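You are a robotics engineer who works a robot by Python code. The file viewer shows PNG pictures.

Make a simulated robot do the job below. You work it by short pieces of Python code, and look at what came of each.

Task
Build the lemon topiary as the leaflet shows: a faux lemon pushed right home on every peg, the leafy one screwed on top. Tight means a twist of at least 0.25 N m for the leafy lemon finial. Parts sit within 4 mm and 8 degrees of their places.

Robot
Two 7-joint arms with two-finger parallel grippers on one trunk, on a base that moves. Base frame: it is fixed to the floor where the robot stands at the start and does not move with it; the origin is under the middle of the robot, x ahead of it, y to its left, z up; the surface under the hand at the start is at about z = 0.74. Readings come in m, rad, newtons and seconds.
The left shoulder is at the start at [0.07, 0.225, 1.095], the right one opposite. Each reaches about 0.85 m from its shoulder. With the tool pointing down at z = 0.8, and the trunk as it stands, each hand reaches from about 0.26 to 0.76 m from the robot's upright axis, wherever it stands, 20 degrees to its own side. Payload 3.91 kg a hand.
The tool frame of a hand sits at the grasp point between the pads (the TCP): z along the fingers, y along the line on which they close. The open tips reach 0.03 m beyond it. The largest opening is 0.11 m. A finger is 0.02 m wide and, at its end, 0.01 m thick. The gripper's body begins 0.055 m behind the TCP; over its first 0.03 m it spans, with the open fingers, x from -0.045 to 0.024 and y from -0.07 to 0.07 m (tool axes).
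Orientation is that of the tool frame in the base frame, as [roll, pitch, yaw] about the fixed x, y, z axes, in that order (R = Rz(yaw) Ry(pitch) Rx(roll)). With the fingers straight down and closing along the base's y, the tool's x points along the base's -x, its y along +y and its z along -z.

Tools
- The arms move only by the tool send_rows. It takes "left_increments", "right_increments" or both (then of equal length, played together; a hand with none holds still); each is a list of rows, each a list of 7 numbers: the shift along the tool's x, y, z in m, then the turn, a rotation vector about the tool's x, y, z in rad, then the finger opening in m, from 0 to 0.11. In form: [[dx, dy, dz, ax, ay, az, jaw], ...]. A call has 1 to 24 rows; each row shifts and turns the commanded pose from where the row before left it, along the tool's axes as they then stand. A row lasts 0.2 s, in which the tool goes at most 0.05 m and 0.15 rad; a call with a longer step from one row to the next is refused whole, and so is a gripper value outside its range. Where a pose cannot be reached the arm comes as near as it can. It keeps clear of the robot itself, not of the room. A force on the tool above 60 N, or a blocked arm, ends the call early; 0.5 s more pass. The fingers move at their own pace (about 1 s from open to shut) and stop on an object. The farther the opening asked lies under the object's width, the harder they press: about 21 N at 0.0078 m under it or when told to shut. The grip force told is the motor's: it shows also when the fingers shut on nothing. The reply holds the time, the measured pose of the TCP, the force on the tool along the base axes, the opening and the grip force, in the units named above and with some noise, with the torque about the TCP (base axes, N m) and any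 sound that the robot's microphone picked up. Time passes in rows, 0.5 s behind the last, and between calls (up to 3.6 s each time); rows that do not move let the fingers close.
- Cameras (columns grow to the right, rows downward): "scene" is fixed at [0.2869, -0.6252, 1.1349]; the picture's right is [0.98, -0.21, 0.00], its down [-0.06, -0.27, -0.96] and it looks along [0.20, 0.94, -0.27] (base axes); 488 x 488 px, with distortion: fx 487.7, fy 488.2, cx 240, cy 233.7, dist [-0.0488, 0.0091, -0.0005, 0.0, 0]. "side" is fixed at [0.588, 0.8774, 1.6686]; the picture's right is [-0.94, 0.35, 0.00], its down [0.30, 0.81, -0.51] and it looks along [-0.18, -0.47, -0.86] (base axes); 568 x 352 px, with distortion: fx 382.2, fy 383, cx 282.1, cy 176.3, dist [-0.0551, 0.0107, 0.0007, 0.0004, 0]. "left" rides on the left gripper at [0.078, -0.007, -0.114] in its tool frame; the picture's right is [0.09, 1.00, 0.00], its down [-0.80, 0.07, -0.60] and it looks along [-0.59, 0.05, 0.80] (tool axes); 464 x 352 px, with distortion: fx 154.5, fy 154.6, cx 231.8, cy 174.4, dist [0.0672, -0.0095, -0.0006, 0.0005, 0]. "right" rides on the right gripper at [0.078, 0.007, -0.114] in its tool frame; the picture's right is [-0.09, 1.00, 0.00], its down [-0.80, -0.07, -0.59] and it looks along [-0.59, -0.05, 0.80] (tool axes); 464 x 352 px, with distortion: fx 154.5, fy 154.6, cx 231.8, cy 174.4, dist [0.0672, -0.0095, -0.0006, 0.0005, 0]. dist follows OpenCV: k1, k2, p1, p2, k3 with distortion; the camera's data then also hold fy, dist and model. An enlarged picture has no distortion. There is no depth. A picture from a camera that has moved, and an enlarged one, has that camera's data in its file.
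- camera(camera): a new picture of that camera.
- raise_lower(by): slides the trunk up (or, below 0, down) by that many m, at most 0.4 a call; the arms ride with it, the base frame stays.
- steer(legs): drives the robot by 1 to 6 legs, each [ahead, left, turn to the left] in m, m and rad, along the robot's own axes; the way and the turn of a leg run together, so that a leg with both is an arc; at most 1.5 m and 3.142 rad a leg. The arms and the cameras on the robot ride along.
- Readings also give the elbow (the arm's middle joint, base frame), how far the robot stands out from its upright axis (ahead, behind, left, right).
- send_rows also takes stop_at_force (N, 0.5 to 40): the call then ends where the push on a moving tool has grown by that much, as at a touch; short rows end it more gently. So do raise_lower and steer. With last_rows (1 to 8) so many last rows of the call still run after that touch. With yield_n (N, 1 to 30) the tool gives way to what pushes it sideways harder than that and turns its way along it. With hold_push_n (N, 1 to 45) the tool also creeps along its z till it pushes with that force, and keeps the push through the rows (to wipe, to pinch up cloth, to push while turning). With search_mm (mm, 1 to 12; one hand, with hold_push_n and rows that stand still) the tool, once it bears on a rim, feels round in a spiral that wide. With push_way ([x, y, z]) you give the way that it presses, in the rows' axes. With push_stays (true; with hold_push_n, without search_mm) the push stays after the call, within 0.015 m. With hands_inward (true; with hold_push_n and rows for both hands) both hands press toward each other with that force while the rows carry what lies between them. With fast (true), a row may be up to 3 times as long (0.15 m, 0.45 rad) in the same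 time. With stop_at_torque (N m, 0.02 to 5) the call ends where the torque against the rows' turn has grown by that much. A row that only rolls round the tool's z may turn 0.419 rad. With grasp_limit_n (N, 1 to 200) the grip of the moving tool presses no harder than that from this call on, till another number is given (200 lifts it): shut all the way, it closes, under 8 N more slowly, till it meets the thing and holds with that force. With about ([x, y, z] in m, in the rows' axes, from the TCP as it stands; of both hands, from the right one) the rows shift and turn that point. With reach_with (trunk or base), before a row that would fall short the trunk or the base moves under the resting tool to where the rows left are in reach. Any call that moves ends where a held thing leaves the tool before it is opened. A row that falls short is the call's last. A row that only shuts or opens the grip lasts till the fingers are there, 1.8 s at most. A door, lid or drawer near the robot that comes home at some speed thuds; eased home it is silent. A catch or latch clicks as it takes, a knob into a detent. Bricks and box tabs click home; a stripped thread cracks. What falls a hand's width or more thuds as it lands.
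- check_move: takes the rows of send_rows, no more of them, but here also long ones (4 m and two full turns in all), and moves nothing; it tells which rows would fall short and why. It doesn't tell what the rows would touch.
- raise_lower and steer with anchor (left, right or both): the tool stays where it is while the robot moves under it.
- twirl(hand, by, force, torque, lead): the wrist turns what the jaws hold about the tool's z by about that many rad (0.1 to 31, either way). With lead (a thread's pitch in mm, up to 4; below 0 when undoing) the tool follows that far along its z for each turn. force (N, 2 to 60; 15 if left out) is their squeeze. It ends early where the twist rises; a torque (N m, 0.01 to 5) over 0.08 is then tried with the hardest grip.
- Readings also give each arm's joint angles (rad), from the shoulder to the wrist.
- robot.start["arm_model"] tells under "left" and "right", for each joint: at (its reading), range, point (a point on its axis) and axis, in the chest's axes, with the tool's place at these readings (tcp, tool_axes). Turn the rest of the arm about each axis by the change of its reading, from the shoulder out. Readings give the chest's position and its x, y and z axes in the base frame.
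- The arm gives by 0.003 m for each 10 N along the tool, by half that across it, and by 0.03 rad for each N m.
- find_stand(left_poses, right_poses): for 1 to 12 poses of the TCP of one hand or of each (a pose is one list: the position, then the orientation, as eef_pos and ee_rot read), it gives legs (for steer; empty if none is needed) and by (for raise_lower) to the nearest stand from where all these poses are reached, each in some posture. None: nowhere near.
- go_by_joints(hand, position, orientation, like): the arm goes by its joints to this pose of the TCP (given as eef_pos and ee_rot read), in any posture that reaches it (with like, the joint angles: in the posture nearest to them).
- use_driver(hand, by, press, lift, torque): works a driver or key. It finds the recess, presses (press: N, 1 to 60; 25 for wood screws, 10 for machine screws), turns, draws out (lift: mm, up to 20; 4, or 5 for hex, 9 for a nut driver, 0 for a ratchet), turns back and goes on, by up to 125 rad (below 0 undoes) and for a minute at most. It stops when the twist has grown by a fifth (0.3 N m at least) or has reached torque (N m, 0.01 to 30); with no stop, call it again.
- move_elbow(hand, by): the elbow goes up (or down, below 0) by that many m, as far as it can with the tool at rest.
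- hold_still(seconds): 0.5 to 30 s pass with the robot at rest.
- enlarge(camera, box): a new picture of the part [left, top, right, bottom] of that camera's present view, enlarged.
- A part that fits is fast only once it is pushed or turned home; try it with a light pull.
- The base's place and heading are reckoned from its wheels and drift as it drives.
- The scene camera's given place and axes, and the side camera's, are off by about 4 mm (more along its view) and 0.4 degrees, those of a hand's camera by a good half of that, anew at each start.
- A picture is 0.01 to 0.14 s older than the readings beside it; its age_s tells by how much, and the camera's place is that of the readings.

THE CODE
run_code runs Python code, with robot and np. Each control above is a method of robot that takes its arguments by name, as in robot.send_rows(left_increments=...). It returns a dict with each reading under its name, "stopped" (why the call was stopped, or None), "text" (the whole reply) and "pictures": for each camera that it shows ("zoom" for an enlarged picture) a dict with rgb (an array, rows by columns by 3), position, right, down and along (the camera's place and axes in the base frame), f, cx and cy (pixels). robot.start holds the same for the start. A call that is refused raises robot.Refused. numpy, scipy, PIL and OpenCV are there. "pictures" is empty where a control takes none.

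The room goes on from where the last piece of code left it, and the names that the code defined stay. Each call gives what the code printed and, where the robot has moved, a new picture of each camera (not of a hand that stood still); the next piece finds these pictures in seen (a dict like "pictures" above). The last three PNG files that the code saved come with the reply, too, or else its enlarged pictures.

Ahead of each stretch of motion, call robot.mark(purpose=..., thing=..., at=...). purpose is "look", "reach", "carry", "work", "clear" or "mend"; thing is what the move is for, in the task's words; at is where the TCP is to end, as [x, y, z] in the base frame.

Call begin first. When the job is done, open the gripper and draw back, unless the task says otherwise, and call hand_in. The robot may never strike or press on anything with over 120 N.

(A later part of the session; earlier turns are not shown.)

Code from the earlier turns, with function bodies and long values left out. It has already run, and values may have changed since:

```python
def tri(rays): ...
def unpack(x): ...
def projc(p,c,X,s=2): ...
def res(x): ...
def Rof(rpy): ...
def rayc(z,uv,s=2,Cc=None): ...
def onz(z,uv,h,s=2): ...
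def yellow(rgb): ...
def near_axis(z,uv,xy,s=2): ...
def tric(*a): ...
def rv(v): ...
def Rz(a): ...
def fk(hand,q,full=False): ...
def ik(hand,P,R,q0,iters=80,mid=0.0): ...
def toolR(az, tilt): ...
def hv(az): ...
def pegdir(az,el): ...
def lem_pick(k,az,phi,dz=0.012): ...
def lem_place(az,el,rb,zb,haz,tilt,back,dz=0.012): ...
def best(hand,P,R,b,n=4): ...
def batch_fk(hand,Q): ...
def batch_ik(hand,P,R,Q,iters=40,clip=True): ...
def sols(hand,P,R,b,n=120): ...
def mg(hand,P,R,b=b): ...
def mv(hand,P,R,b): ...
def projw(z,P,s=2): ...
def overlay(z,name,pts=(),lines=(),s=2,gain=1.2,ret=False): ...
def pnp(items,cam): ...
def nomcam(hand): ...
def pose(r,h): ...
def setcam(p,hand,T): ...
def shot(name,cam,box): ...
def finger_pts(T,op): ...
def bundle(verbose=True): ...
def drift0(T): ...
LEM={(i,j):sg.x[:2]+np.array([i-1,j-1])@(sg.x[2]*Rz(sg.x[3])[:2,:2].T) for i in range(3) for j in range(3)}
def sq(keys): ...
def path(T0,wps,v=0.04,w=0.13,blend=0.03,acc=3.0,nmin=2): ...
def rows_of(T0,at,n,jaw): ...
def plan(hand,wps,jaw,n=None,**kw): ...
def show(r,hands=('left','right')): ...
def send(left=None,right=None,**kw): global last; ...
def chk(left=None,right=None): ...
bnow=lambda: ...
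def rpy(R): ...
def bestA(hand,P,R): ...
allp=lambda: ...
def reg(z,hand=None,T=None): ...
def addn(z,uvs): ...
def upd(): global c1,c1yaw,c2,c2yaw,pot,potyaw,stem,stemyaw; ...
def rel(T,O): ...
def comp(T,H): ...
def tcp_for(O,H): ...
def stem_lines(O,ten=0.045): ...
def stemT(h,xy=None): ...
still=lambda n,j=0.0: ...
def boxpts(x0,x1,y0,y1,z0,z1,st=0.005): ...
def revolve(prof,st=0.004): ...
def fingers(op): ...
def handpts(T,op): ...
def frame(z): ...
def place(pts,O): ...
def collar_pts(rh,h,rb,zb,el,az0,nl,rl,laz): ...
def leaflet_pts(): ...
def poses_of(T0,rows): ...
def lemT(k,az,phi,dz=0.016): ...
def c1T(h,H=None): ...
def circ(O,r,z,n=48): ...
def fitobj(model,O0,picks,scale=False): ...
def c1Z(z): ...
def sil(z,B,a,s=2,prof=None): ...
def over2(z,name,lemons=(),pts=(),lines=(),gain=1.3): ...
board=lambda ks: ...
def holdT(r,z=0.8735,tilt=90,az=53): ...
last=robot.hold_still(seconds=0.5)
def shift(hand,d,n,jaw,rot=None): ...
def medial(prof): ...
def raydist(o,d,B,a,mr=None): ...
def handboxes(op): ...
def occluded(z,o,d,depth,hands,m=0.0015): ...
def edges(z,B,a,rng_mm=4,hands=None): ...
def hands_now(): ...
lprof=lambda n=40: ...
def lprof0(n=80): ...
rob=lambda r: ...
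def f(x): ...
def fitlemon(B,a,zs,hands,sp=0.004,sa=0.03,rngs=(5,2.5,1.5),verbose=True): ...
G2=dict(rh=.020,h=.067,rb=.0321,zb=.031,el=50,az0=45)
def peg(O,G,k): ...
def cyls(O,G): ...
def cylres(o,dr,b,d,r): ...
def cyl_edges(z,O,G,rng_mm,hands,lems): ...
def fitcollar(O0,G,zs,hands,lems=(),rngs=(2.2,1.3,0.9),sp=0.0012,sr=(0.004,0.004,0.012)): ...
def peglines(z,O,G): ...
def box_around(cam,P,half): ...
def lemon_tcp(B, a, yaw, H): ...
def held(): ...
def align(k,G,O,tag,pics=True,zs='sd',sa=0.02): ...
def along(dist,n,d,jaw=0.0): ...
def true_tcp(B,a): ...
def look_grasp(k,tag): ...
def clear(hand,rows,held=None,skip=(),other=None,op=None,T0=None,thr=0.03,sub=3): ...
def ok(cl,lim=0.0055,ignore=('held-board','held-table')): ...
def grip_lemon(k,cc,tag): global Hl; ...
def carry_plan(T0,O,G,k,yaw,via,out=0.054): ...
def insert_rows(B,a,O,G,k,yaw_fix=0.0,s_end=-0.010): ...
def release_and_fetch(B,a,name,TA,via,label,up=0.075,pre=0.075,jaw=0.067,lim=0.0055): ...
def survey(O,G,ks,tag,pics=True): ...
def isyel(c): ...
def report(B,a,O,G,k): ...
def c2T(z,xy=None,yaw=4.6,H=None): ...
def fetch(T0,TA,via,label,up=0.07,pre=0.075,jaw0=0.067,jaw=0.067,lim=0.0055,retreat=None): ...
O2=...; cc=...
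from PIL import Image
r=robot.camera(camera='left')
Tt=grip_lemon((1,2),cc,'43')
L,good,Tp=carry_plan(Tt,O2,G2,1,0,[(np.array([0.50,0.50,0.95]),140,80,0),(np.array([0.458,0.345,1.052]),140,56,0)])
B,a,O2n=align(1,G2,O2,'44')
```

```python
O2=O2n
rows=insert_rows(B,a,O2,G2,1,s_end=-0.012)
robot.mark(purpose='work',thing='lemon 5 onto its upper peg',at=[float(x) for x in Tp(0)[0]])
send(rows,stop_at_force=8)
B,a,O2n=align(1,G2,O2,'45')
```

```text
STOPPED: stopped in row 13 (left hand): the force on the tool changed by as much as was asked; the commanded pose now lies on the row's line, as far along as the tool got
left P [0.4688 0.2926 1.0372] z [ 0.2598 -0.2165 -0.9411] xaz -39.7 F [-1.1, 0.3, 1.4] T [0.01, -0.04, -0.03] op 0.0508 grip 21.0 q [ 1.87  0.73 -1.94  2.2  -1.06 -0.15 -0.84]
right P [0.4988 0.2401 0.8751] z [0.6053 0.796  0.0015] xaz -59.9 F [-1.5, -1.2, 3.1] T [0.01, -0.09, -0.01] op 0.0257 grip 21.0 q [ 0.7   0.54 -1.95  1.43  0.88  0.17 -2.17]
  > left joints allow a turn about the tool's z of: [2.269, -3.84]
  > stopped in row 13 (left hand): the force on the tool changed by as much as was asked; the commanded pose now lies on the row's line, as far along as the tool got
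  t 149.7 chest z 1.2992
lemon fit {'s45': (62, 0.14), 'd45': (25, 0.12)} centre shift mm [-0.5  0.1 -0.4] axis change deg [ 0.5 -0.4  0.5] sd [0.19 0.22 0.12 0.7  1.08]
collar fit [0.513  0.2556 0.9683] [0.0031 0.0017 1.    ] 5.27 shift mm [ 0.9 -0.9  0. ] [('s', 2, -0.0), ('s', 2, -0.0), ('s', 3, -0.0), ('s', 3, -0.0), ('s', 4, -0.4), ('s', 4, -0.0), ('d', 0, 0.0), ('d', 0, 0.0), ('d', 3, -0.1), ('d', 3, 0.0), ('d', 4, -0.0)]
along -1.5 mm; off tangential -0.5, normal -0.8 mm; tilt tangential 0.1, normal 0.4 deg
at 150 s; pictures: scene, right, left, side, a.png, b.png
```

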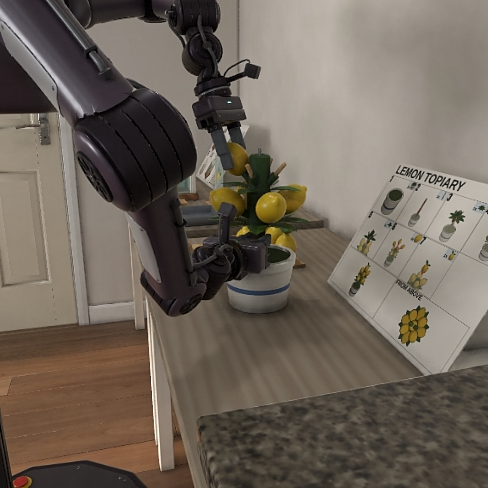

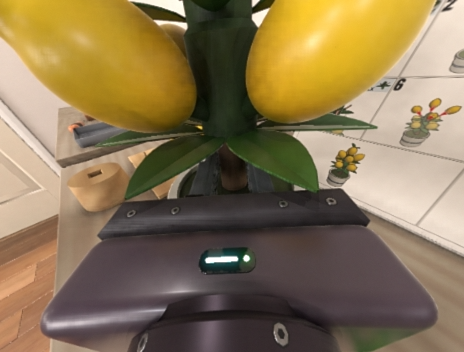

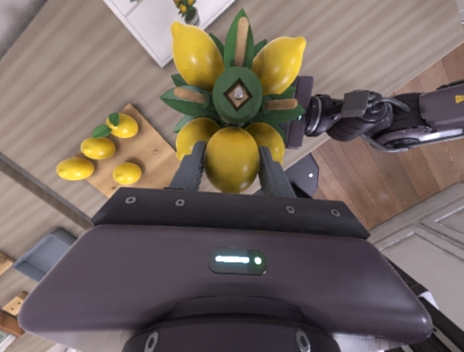

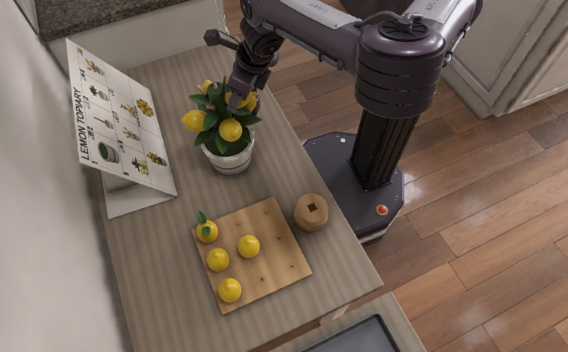

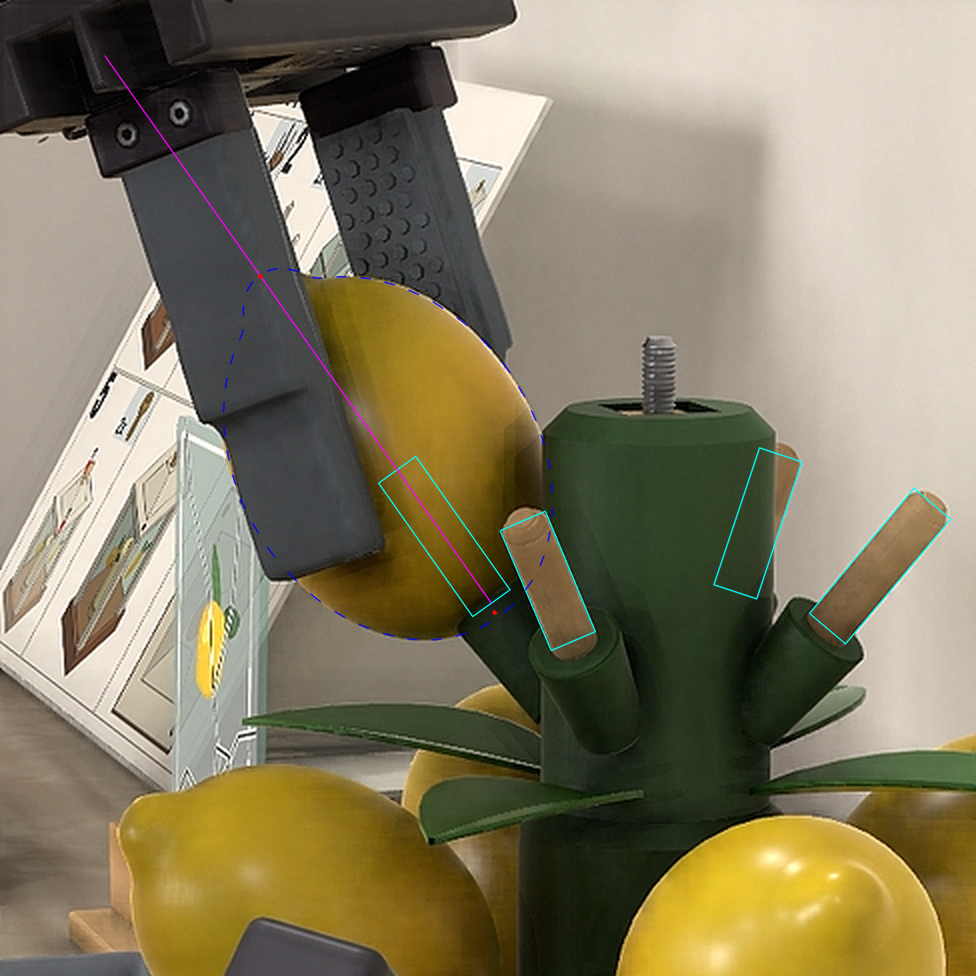

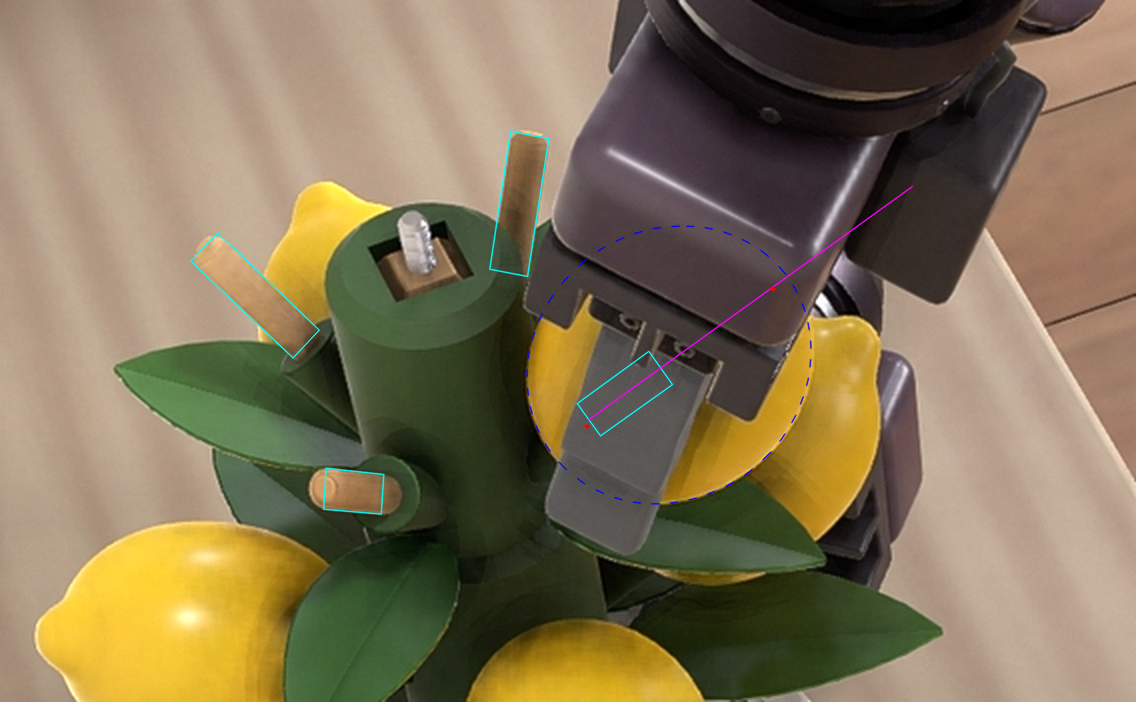

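```python
O2=O2n
TA=lemT((1,1),5,-20)
T0=pose(last,'left')
via=[(np.array([0.47,0.42,1.09]),toolR(-25,8))]
res=release_and_fetch(B,a,'U1',TA,via,('lemon 5','lemon 6'),up=0.07,pre=0.075)
if res: cc=look_grasp((1,1),'46')
```

```text
left clearance {'U1': (0.007, 1.7), 'A11': (0.0075, 16.0), 'board': (0.0165, 18.0), 'fleaves': (0.0197, 18.0), 'table': (0.0251, 18.0), 'c2': (0.0282, 1.3)}
check: 18 every row is in reach
left P [0.4679 0.2928 1.0374] z [ 0.2584 -0.2153 -0.9417] xaz -39.7 F [0.8, 0.1, -0.1] T [0.0, 0.03, 0.03] op 0.0667 grip 0.0 q [ 1.87  0.73 -1.94  2.2  -1.05 -0.15 -0.84]
right P [0.4988 0.2401 0.8751] z [0.6053 0.796  0.0011] xaz -60.2 F [-2.9, -0.2, 3.6] T [-0.05, -0.06, 0.03] op 0.0257 grip 21.1 q [ 0.7   0.54 -1.95  1.43  0.88  0.17 -2.17]
  > left joints allow a turn about the tool's z of: [2.269, -3.84]
  t 150.3 chest z 1.2992
left P [0.5539 0.5469 0.7977] z [-0.3445 -0.0286 -0.9383] xaz 4.6 F [0.1, -0.4, 0.3] T [0.0, 0.02, -0.03] op 0.0667 grip 0.1 q [ 1.3   0.34 -2.34  0.59 -1.14  0.67 -1.13]
right P [0.4988 0.2403 0.875 ] z [0.6061 0.7954 0.0012] xaz -62.3 F [-1.8, -1.3, 3.1] T [0.0, -0.06, -0.04] op 0.0257 grip 21.1 q [ 0.7   0.55 -1.95  1.43  0.88  0.17 -2.17]
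  > left joints allow a turn about the tool's z of: [2.094, -4.363]
  t 154.9 chest z 1.2992
lemon fit {'l46': (102, 0.21)} centre shift mm [-0.6  1.8 -0.4] axis change deg [-0.  0. -0.] sd [0.31 0.1  0.31 0.01 0.01]
lemon centre in tool [0.0005 0.0004 0.0174]
at 155 s; pictures: scene, left, side, c.png
```

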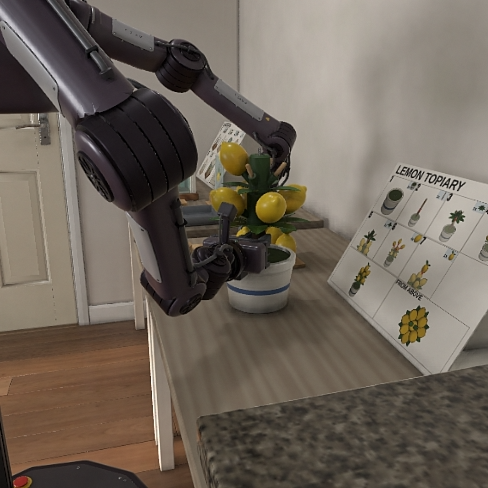

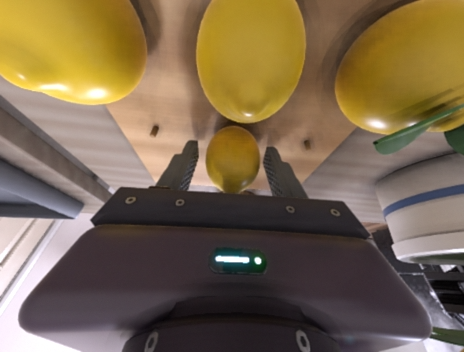

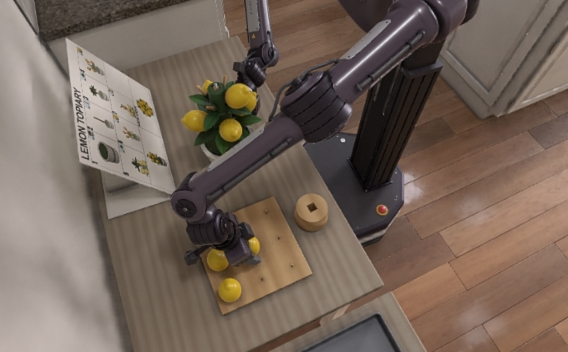

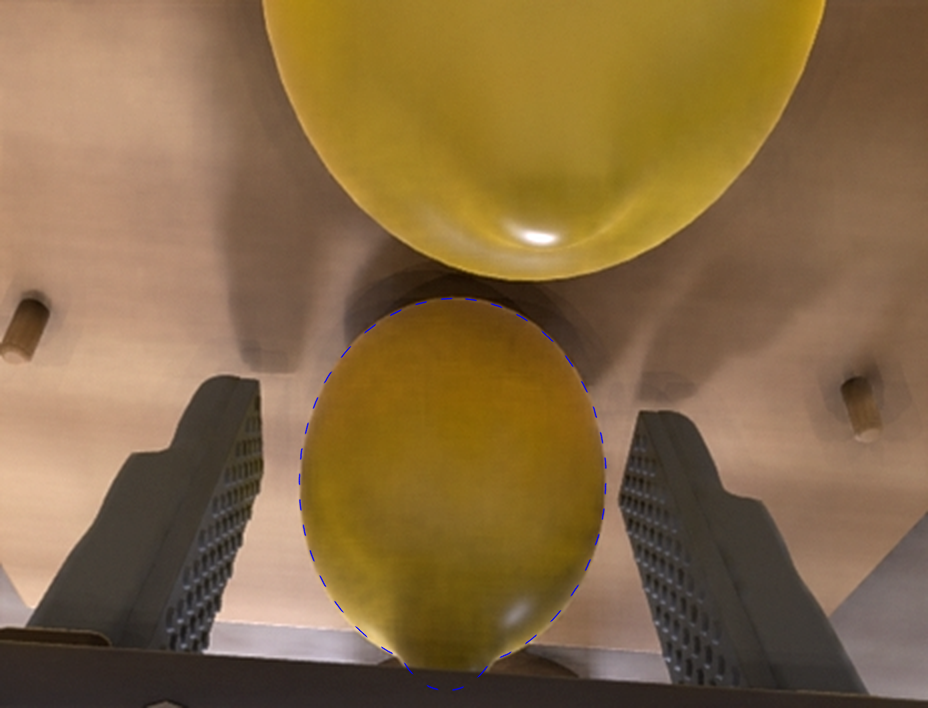

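```python
Tt=grip_lemon((1,1),cc,'47')
L,good,Tp=carry_plan(Tt,O2,G2,2,45,[(np.array([0.52,0.45,1.0]),230,80,12),(np.array([0.495,0.33,1.09]),230,66,30),(np.array([0.468,0.215,1.08]),230,53,43)])
print(good,len(L),Tp(0.039))
if good:
    robot.mark(purpose='carry',thing='lemon 6',at=[float(x) for x in Tp(0)[0]])
    send(L+still(1))
    B,a,O2n=align(2,G2,O2,'48')
```

```text
left P [0.5549 0.5452 0.7969] z [-0.343  -0.0239 -0.939 ] xaz 4.8 F [0.9, 0.6, 1.1] T [-0.03, 0.01, -0.02] op 0.0516 grip 20.8 q [ 1.3   0.34 -2.34  0.6  -1.15  0.66 -1.12]
right P [0.4988 0.2403 0.875 ] z [0.6054 0.796  0.002 ] xaz -62.5 F [-2.0, -1.2, 3.3] T [-0.05, -0.06, 0.01] op 0.0257 grip 21.5 q [ 0.7   0.55 -1.95  1.43  0.88  0.17 -2.17]
  > left joints allow a turn about the tool's z of: [2.094, -4.363]
  t 156.1 chest z 1.2992
lemon fit {'l47': (58, 0.13)} centre shift mm [ 1.5  1.2 -0.5] axis change deg [-0. -0. -0.] sd [0.38 0.12 0.38 0.01 0.01]
in hand [ 0.0013 -0.0006  0.0164] [-0.3438 -0.0043 -0.939 ]
left clearance {'held-board': (0.0014, 0.3), 'held-table': (0.0097, 0.3), 'held-c2': (0.0107, 21.0), 'board': (0.0182, 0.3), 'fleaves': (0.0214, 0.3), 'table': (0.027, 0.3), 'held-A21': (0.0283, 0.3)}
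check: 21 every row is in reach
left clearance {'U1': (0.0161, 1.0), 'c2': (0.0279, 1.0)}
True 21 (array([0.4594, 0.1897, 1.0697]), array([[ 0.6082,  0.7658,  0.2088],
       [ 0.7186, -0.643 ,  0.2648],
       [ 0.3371, -0.011 , -0.9414]]))
left P [0.4629 0.19   1.0704] z [ 0.2051  0.2657 -0.942 ] xaz 50.0 F [0.4, -0.8, 1.0] T [0.04, -0.03, 0.01] op 0.0516 grip 20.8 q [ 2.2  -0.16 -2.06  1.77 -1.22  0.38  1.1 ]
right P [0.4989 0.2401 0.875 ] z [0.6038 0.7972 0.0042] xaz -69.7 F [-2.2, -0.2, 2.6] T [0.02, -0.06, 0.04] op 0.0257 grip 21.5 q [ 0.7   0.54 -1.95  1.42  0.88  0.17 -2.17]
  > left joints allow a turn about the tool's z of: [1.222, -1.92]
  t 161.2 chest z 1.2997
lemon fit {'s48': (48, 0.13), 'd48': (57, 0.13)} centre shift mm [ 0.4 -0.6 -1.6] axis change deg [-0.1  0.6  0.3] sd [0.11 0.26 0.15 0.54 0.56]
collar fit [0.5132 0.2559 0.9682] [0.0041 0.0019 1.    ] 5.58 shift mm [ 0.2  0.3 -0.1] [('s', 2, -0.0), ('s', 2, 0.1), ('s', 3, -0.0), ('s', 3, -0.0), ('s', 4, -0.1), ('d', 0, -0.0), ('d', 2, 0.1), ('d', 3, -0.1), ('d', 3, -0.0), ('d', 4, -0.0), ('d', 4, -0.1)]
along 37.2 mm; off tangential 2.8, normal 0.4 mm; tilt tangential -0.4, normal 0.6 deg
at 161 s; pictures: scene, right, left, side, a.png, b.png
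```

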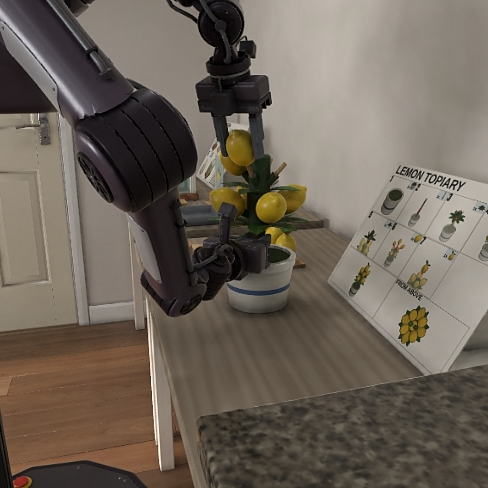

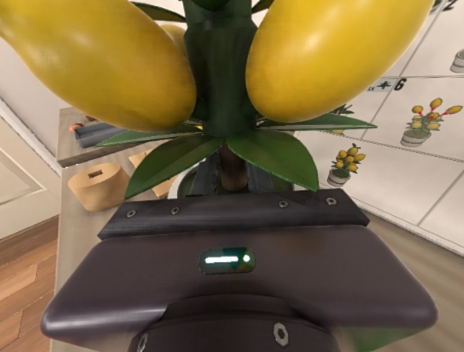

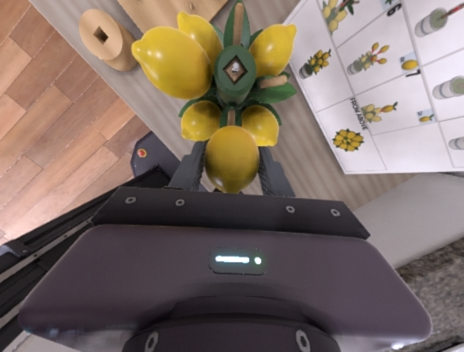

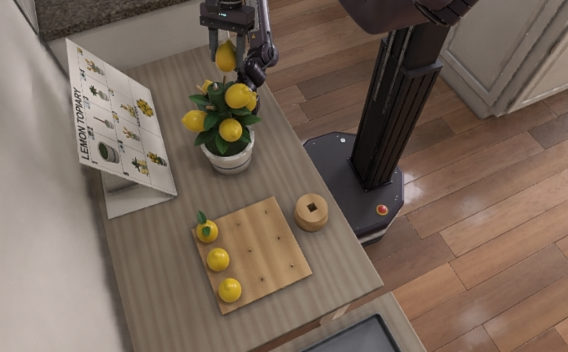

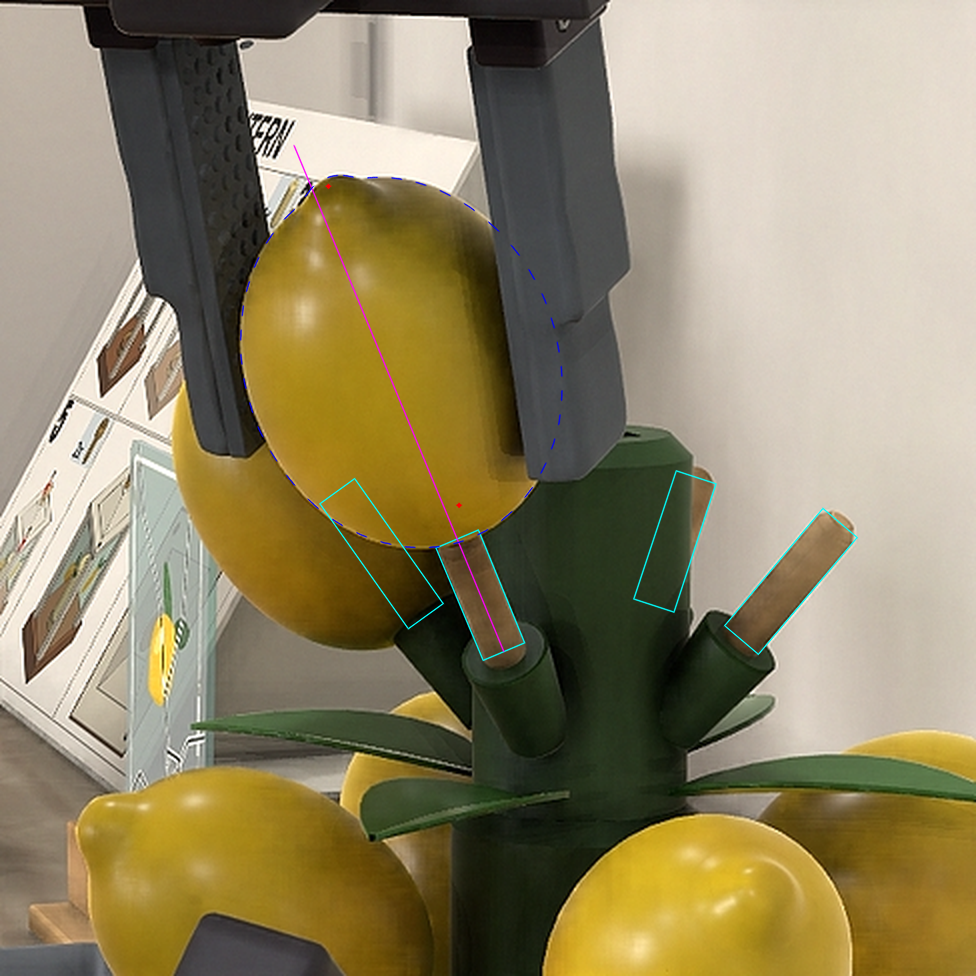

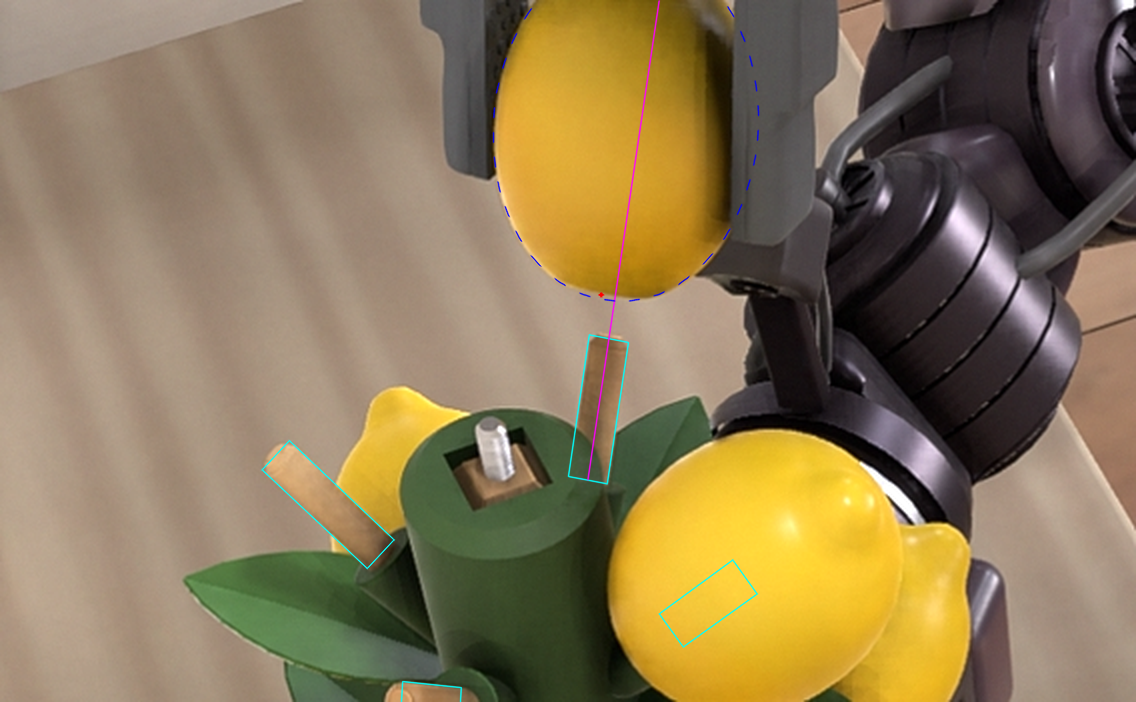

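```python
O2=O2n
rows=insert_rows(B,a,O2,G2,2,s_end=-0.012)
robot.mark(purpose='work',thing='lemon 6 onto its upper peg',at=[float(x) for x in Tp(0)[0]])
send(rows,stop_at_force=8)
B,a,O2n=align(2,G2,O2,'49')
```

```text
STOPPED: stopped in row 14 (left hand): the force on the tool changed by as much as was asked; the commanded pose now lies on the row's line, as far along as the tool got
left P [0.4754 0.2102 1.038 ] z [ 0.2051  0.2657 -0.942 ] xaz 50.0 F [-0.2, 0.4, 1.1] T [0.0, -0.02, -0.04] op 0.0516 grip 21.2 q [ 2.15 -0.14 -2.15  1.78 -1.16  0.3   1.09]
right P [0.4989 0.2402 0.875 ] z [0.6069 0.7947 0.0025] xaz -69.4 F [-1.4, -0.8, 3.8] T [0.05, -0.03, -0.01] op 0.0257 grip 21.0 q [ 0.7   0.54 -1.95  1.42  0.88  0.17 -2.17]
  > left joints allow a turn about the tool's z of: [1.396, -1.92]
  > stopped in row 14 (left hand): the force on the tool changed by as much as was asked; the commanded pose now lies on the row's line, as far along as the tool got
  t 164.4 chest z 1.2997
lemon fit {'s49': (58, 0.13), 'd49': (52, 0.08)} centre shift mm [ 1.2 -0.1  0.1] axis change deg [-0.1  0.5  0.3] sd [0.11 0.22 0.11 0.48 0.59]
collar fit [0.5134 0.2563 0.9682] [0.004  0.0011 1.    ] 5.64 shift mm [ 0.2  0.5 -0. ] [('s', 3, -0.1), ('s', 3, -0.0), ('s', 4, -0.0), ('d', 0, 0.0), ('d', 0, 0.0), ('d', 3, -0.1), ('d', 3, -0.0), ('d', 4, -0.0), ('d', 4, -0.0)]
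along -1.7 mm; off tangential 0.1, normal -0.7 mm; tilt tangential -0.4, normal 0.5 deg
at 164 s; pictures: scene, left, side, a.png, b.png
```

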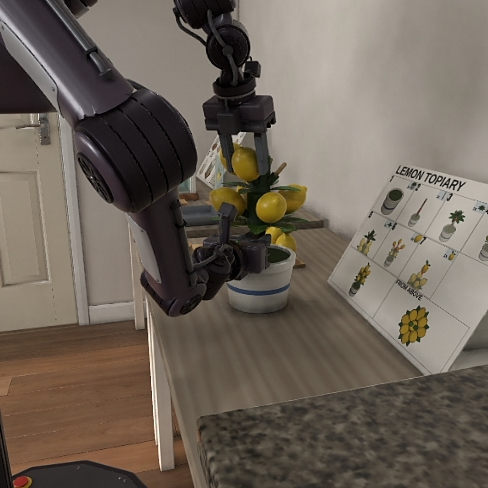

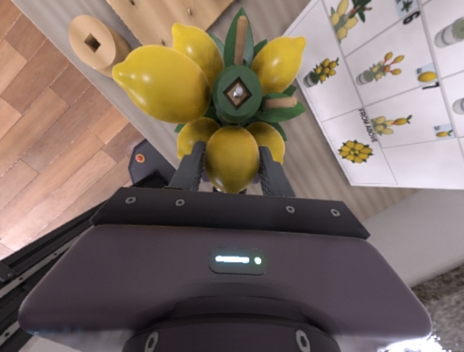

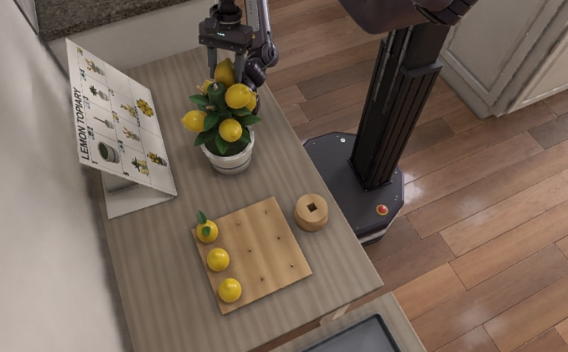

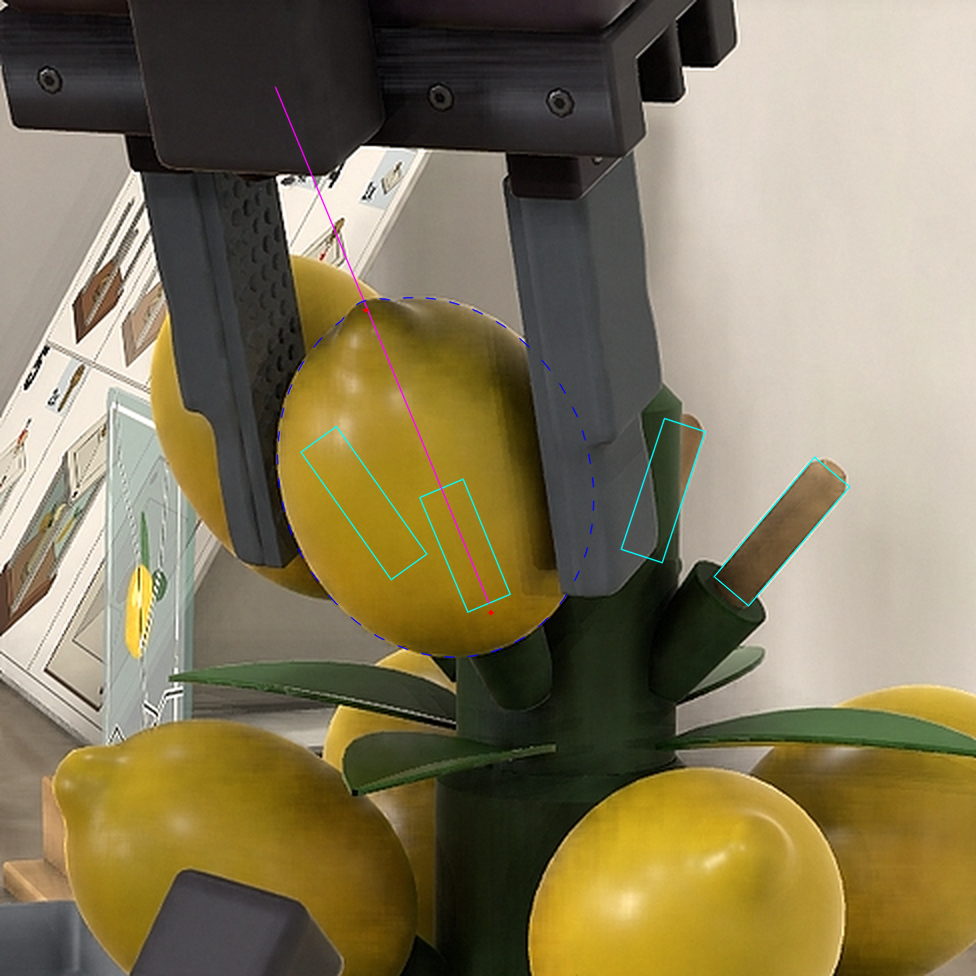

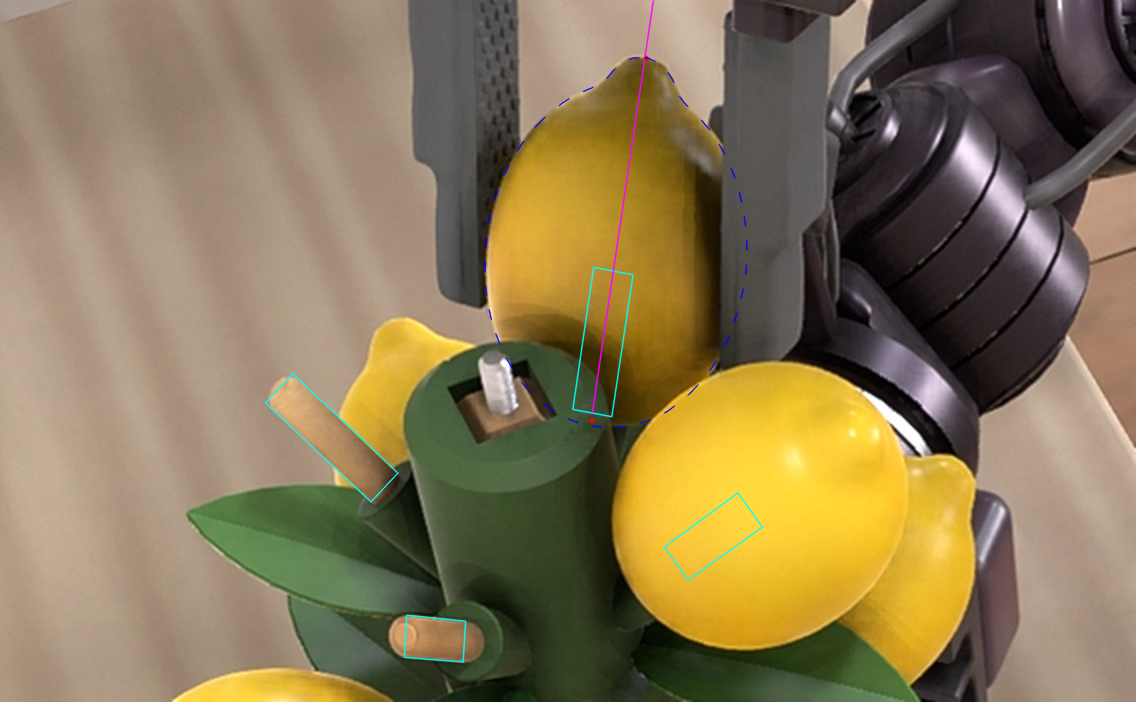

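```python
O2=O2n
TA=lemT((2,2),30,30)
via=[(np.array([0.49,0.30,1.125]),toolR(43,22)),(np.array([0.54,0.44,1.06]),toolR(36,27))]
res=release_and_fetch(B,a,'U2',TA,via,('lemon 6','lemon 7'),up=0.075,pre=0.075)
if res: cc=look_grasp((2,2),'50')
```

```text
left clearance {'A21': (0.0037, 22.0), 'U2': (0.0069, 1.7), 'A22': (0.0075, 21.7), 'U1': (0.0153, 0.3), 'board': (0.0159, 22.0), 'table': (0.0245, 22.0), 'c2': (0.0277, 1.3)}
check: 22 every row is in reach
at 164 s; pictures: scene, side
```

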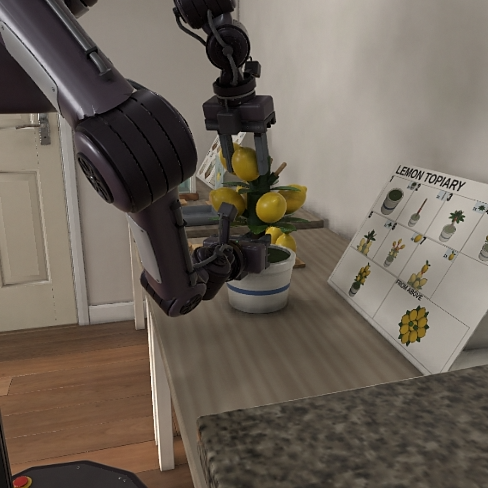

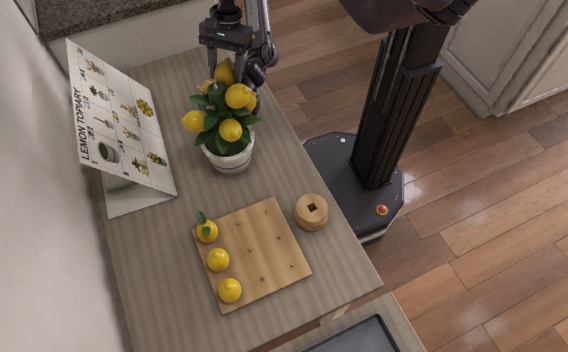

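```python
import io,contextlib
def q(f,*a_,**k_):
    with contextlib.redirect_stdout(io.StringIO()): return f(*a_,**k_)
for key,skip in (((2,2),('A22',)),((2,1),('A21','A22'))):
  for az in (-20,0,10,20,30,40,50):
    for phi in (20,25,30,35):
        TA=lemT(key,az,phi); cl=q(clear,'left',[[0]*6+[0.067]],T0=TA,sub=1,skip=skip)
        Q,mg=bestA('left',*TA)
        print(key,az,phi,{k:v for k,v in cl.items() if v<0.015},round(mg,2),None if Q is None else np.round(Q,2))
```

```text
(2, 2) -20 20 {'A21': 0.0099} 0.83 [ 1.08  0.91 -1.71  0.98 -0.63  0.12 -1.79]
(2, 2) -20 25 {'A21': 0.0094} 0.92 [ 1.01  0.96 -1.64  1.04 -0.53  0.1  -1.81]
(2, 2) -20 30 {'A21': 0.0091} 0.99 [ 0.87  1.   -1.46  1.08 -0.47  0.09 -1.9 ]
(2, 2) -20 35 {'A21': 0.0085} 1.07 [ 0.83  1.04 -1.49  1.11 -0.33  0.12 -1.88]
(2, 2) 0 20 {'A21': 0.0076} 0.84 [ 1.08  0.92 -1.7   1.06 -0.63 -0.07 -1.42]
(2, 2) 0 25 {'A21': 0.0078} 0.94 [ 0.99  0.98 -1.62  1.14 -0.53 -0.13 -1.47]
(2, 2) 0 30 {'A21': 0.0082} 1.05 [ 0.88  1.02 -1.51  1.2  -0.42 -0.17 -1.53]
(2, 2) 0 35 {'A21': 0.0084} 1.15 [ 0.73  1.04 -1.35  1.24 -0.31 -0.21 -1.62]
(2, 2) 10 20 {'A21': 0.0056} 0.82 [ 1.11  0.9  -1.74  1.08 -0.64 -0.13 -1.22]
(2, 2) 10 25 {'A21': 0.0054} 0.92 [ 1.01  0.96 -1.63  1.16 -0.55 -0.23 -1.28]
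(2, 2) 10 30 {'A21': 0.0055} 1.02 [ 0.85  1.   -1.45  1.22 -0.45 -0.31 -1.38]
(2, 2) 10 35 {'A21': 0.0049} 1.14 [ 0.74  1.03 -1.37  1.27 -0.32 -0.35 -1.45]
(2, 2) 20 20 {'A21': 0.0037} 0.8 [ 0.31  0.47  0.    1.09 -0.66 -0.97 -2.24]
(2, 2) 20 25 {'A21': 0.0034} 0.89 [ 0.24  0.51 -0.05  1.17 -0.57 -0.89 -2.22]
(2, 2) 20 30 {'A21': 0.0028} 0.99 [ 0.93  0.97 -1.56  1.23 -0.48 -0.4  -1.15]
(2, 2) 20 35 {'A21': 0.002} 1.1 [ 0.71  0.99 -1.3   1.28 -0.36 -0.5  -1.32]
(2, 2) 30 20 {'A21': 0.0057} 0.82 [ 0.33  0.5  -0.09  1.09 -0.64 -0.99 -2.01]
(2, 2) 30 25 {'A21': 0.0048} 0.94 [ 0.27  0.54 -0.15  1.17 -0.53 -0.94 -2.  ]
(2, 2) 30 30 {'A21': 0.0037} 1.03 [ 0.24  0.63 -0.3   1.23 -0.44 -0.86 -1.9 ]
(2, 2) 30 35 {'A21': 0.0026} 1.14 [ 0.26  0.74 -0.51  1.28 -0.33 -0.79 -1.75]
(2, 2) 40 20 {'A21': 0.011} 0.89 [ 0.35  0.48 -0.11  1.09 -0.58 -1.06 -1.88]
(2, 2) 40 25 {'A21': 0.009} 0.94 [ 0.3   0.54 -0.22  1.16 -0.49 -1.01 -1.82]
(2, 2) 40 30 {'A21': 0.007} 1.03 [ 0.29  0.63 -0.38  1.21 -0.41 -0.95 -1.71]
(2, 2) 40 35 {'A21': 0.0043} 1.12 [ 0.36  0.75 -0.65  1.25 -0.35 -0.89 -1.5 ]
(2, 2) 50 20 {} 0.88 [ 0.38  0.48 -0.16  1.06 -0.56 -1.11 -1.7 ]
(2, 2) 50 25 {} 0.94 [ 0.36  0.55 -0.3   1.12 -0.5  -1.07 -1.6 ]
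(2, 2) 50 30 {'A21': 0.0096} 0.99 [ 0.39  0.65 -0.51  1.16 -0.47 -1.01 -1.43]
(2, 2) 50 35 {'A21': 0.0051} 1.03 [ 0.47  0.74 -0.78  1.19 -0.44 -0.98 -1.23]
(2, 1) -20 20 {'A20': 0.0099, 'fleaves': 0.0083} 0.83 [ 1.11  0.85 -1.73  1.13 -0.64 -0.03 -1.66]
(2, 1) -20 25 {'A20': 0.0094, 'fleaves': 0.0111} 0.92 [ 1.01  0.91 -1.62  1.19 -0.55 -0.07 -1.72]
(2, 1) -20 30 {'A20': 0.0091, 'fleaves': 0.0136} 1.01 [ 0.91  0.95 -1.52  1.23 -0.45 -0.09 -1.78]
(2, 1) -20 35 {'A20': 0.0085} 1.12 [ 0.8   0.98 -1.43  1.26 -0.35 -0.08 -1.84]
(2, 1) 0 20 {'A20': 0.0076, 'fleaves': 0.001} 0.81 [ 1.12  0.84 -1.76  1.18 -0.65 -0.19 -1.27]
(2, 1) 0 25 {'A20': 0.0078, 'fleaves': 0.0018} 0.91 [ 1.02  0.9  -1.64  1.25 -0.56 -0.28 -1.35]
(2, 1) 0 30 {'A20': 0.0082, 'fleaves': 0.001} 1.02 [ 0.92  0.94 -1.55  1.31 -0.44 -0.34 -1.43]
(2, 1) 0 35 {'A20': 0.0084, 'fleaves': 0.0036} 1.15 [ 0.78  0.97 -1.42  1.35 -0.32 -0.38 -1.54]
(2, 1) 10 20 {'A20': 0.0056, 'fleaves': 0.0005} 0.78 [ 1.11  0.82 -1.73  1.18 -0.69 -0.27 -1.09]
(2, 1) 10 25 {'A20': 0.0054, 'fleaves': 0.0011} 0.88 [ 1.05  0.87 -1.68  1.26 -0.58 -0.36 -1.14]
(2, 1) 10 30 {'A20': 0.0055, 'fleaves': 0.0008} 0.99 [ 0.92  0.91 -1.55  1.32 -0.47 -0.46 -1.25]
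(2, 1) 10 35 {'A20': 0.0049, 'fleaves': 0.0006} 1.12 [ 0.76  0.93 -1.39  1.36 -0.34 -0.53 -1.39]
(2, 1) 20 20 {'A20': 0.0037, 'fleaves': 0.0008} 0.83 [ 0.31  0.43 -0.16  1.19 -0.63 -1.03 -2.08]
(2, 1) 20 25 {'A20': 0.0034, 'fleaves': 0.0005} 0.91 [ 0.28  0.52 -0.3   1.26 -0.56 -0.94 -1.97]
(2, 1) 20 30 {'A20': 0.0028, 'fleaves': 0.0011} 1.0 [ 0.25  0.6  -0.42  1.32 -0.43 -0.87 -1.93]
(2, 1) 20 35 {'A20': 0.002, 'fleaves': 0.0008} 1.14 [ 0.32  0.74 -0.69  1.36 -0.32 -0.79 -1.75]
(2, 1) 30 20 {'A20': 0.0057, 'fleaves': 0.0003} 0.85 [ 0.34  0.45 -0.24  1.18 -0.62 -1.07 -1.85]
(2, 1) 30 25 {'A20': 0.0048, 'fleaves': 0.0006} 0.93 [ 0.32  0.53 -0.38  1.25 -0.52 -1.01 -1.78]
(2, 1) 30 30 {'A20': 0.0037, 'fleaves': 0.0006} 1.0 [ 0.3   0.6  -0.5   1.31 -0.39 -0.96 -1.74]
(2, 1) 30 35 {'A20': 0.0026, 'fleaves': 0.0006} 1.12 [ 0.44  0.75 -0.85  1.34 -0.35 -0.89 -1.48]
(2, 1) 40 20 {'A20': 0.011, 'fleaves': 0.0006} 0.84 [ 0.37  0.44 -0.28  1.16 -0.58 -1.13 -1.69]
(2, 1) 40 25 {'A20': 0.009, 'fleaves': 0.0005} 0.92 [ 0.38  0.54 -0.46  1.22 -0.54 -1.07 -1.55]
(2, 1) 40 30 {'A20': 0.007, 'fleaves': 0.0008} 0.97 [ 0.4   0.61 -0.63  1.26 -0.45 -1.03 -1.46]
(2, 1) 40 35 {'A20': 0.0043, 'fleaves': 0.0007} 1.02 [ 0.52  0.71 -0.93  1.29 -0.42 -0.99 -1.24]
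(2, 1) 50 20 {'fleaves': 0.0006} 0.83 [ 0.42  0.44 -0.33  1.12 -0.6  -1.18 -1.48]
(2, 1) 50 25 {'fleaves': 0.0007} 0.88 [ 0.44  0.52 -0.52  1.16 -0.58 -1.13 -1.33]
(2, 1) 50 30 {'A20': 0.0096, 'fleaves': 0.0004} 0.9 [ 0.49  0.6  -0.72  1.2  -0.54 -1.1  -1.19]
(2, 1) 50 35 {'A20': 0.0051, 'fleaves': 0.0008} 0.92 [ 0.59  0.66 -0.96  1.22 -0.52 -1.08 -1.02]
at 164 s; pictures: none, as the robot has not moved
```

```python
TA=lemT((2,2),50,25)
Hh=rel(TA,(np.r_[LEM[(2,2)],0.7486],np.eye(3))); b,d=peg(O2,G2,0)
for s in (0.054,0):
    Tq=lemon_tcp(b+s*d,d,0,Hh); Q,mg=bestA('left',*Tq); print(s,np.round(Tq[0],3),np.round(Tq[1][:,2],2),mg,Q); clear('left',[[0]*6+[0.067]],T0=Tq,sub=1)
if mg>0.2:
    via=[(np.array([0.49,0.30,1.125]),toolR(50,21)),(np.array([0.54,0.44,1.06]),toolR(50,23))]
    res=release_and_fetch(B,a,'U2',TA,via,('lemon 6','lemon 7'),up=0.075,pre=0.075)
    if res: cc=look_grasp((2,2),'50')
```

```text
0.054 [0.572 0.328 1.081] [-0.16 -0.2  -0.97] 0.3679100115840166 [ 2.0318  0.4455 -2.1892  1.4774 -1.0982  0.7029  0.3468]
left clearance {}
0 [0.55  0.301 1.04 ] [-0.16 -0.2  -0.97] 0.4201018723325012 [ 1.9409  0.4436 -2.1455  1.5547 -1.041   0.584   0.4434]
left clearance {'U1': (0.0162, 1.0), 'c2': (0.0294, 1.0)}
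left clearance {'U2': (0.0069, 1.7), 'A22': (0.0075, 20.3), 'U1': (0.0153, 0.3), 'A21': (0.0155, 22.0), 'board': (0.0162, 22.0), 'table': (0.0248, 22.0), 'c2': (0.0277, 1.3)}
check: 22 every row is in reach
left P [0.4732 0.212  1.0385] z [ 0.2044  0.2711 -0.9406] xaz 50.0 F [0.1, -0.2, -1.1] T [0.01, 0.01, 0.01] op 0.0666 grip 0.1 q [ 2.15 -0.14 -2.15  1.78 -1.16  0.3   1.09]
right P [0.4988 0.2402 0.875 ] z [0.6061 0.7953 0.0035] xaz -84.6 F [-1.3, -1.6, 2.8] T [0.09, -0.09, 0.0] op 0.0257 grip 21.0 q [ 0.7   0.54 -1.95  1.42  0.88  0.17 -2.17]
  > left joints allow a turn about the tool's z of: [1.396, -1.92]
  t 165.2 chest z 1.2997
left P [0.6186 0.6255 0.7957] z [ 0.2771  0.3164 -0.9073] xaz 50.0 F [-0.3, 0.6, 0.0] T [0.02, -0.01, 0.0] op 0.0666 grip 0.1 q [ 1.35  0.72 -2.17  1.12 -0.73 -0.28 -0.2 ]
right P [0.4987 0.2406 0.875 ] z [0.6101 0.7923 0.002 ] xaz -83.1 F [-1.7, -2.5, 3.8] T [-0.01, -0.09, -0.07] op 0.0257 grip 20.4 q [ 0.7   0.55 -1.95  1.44  0.88  0.16 -2.18]
  > left joints allow a turn about the tool's z of: [2.967, -6.283]
  t 170.5 chest z 1.2958
lemon fit {'l50': (148, 0.04)} centre shift mm [-0.7  0.9 -1.6] axis change deg [-0.  0. -0.] sd [0.08 0.08 0.3  0.01 0.01]
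lemon centre in tool [-0.0004 -0.      0.0171]
at 171 s; pictures: scene, right, left, side, c.png
```

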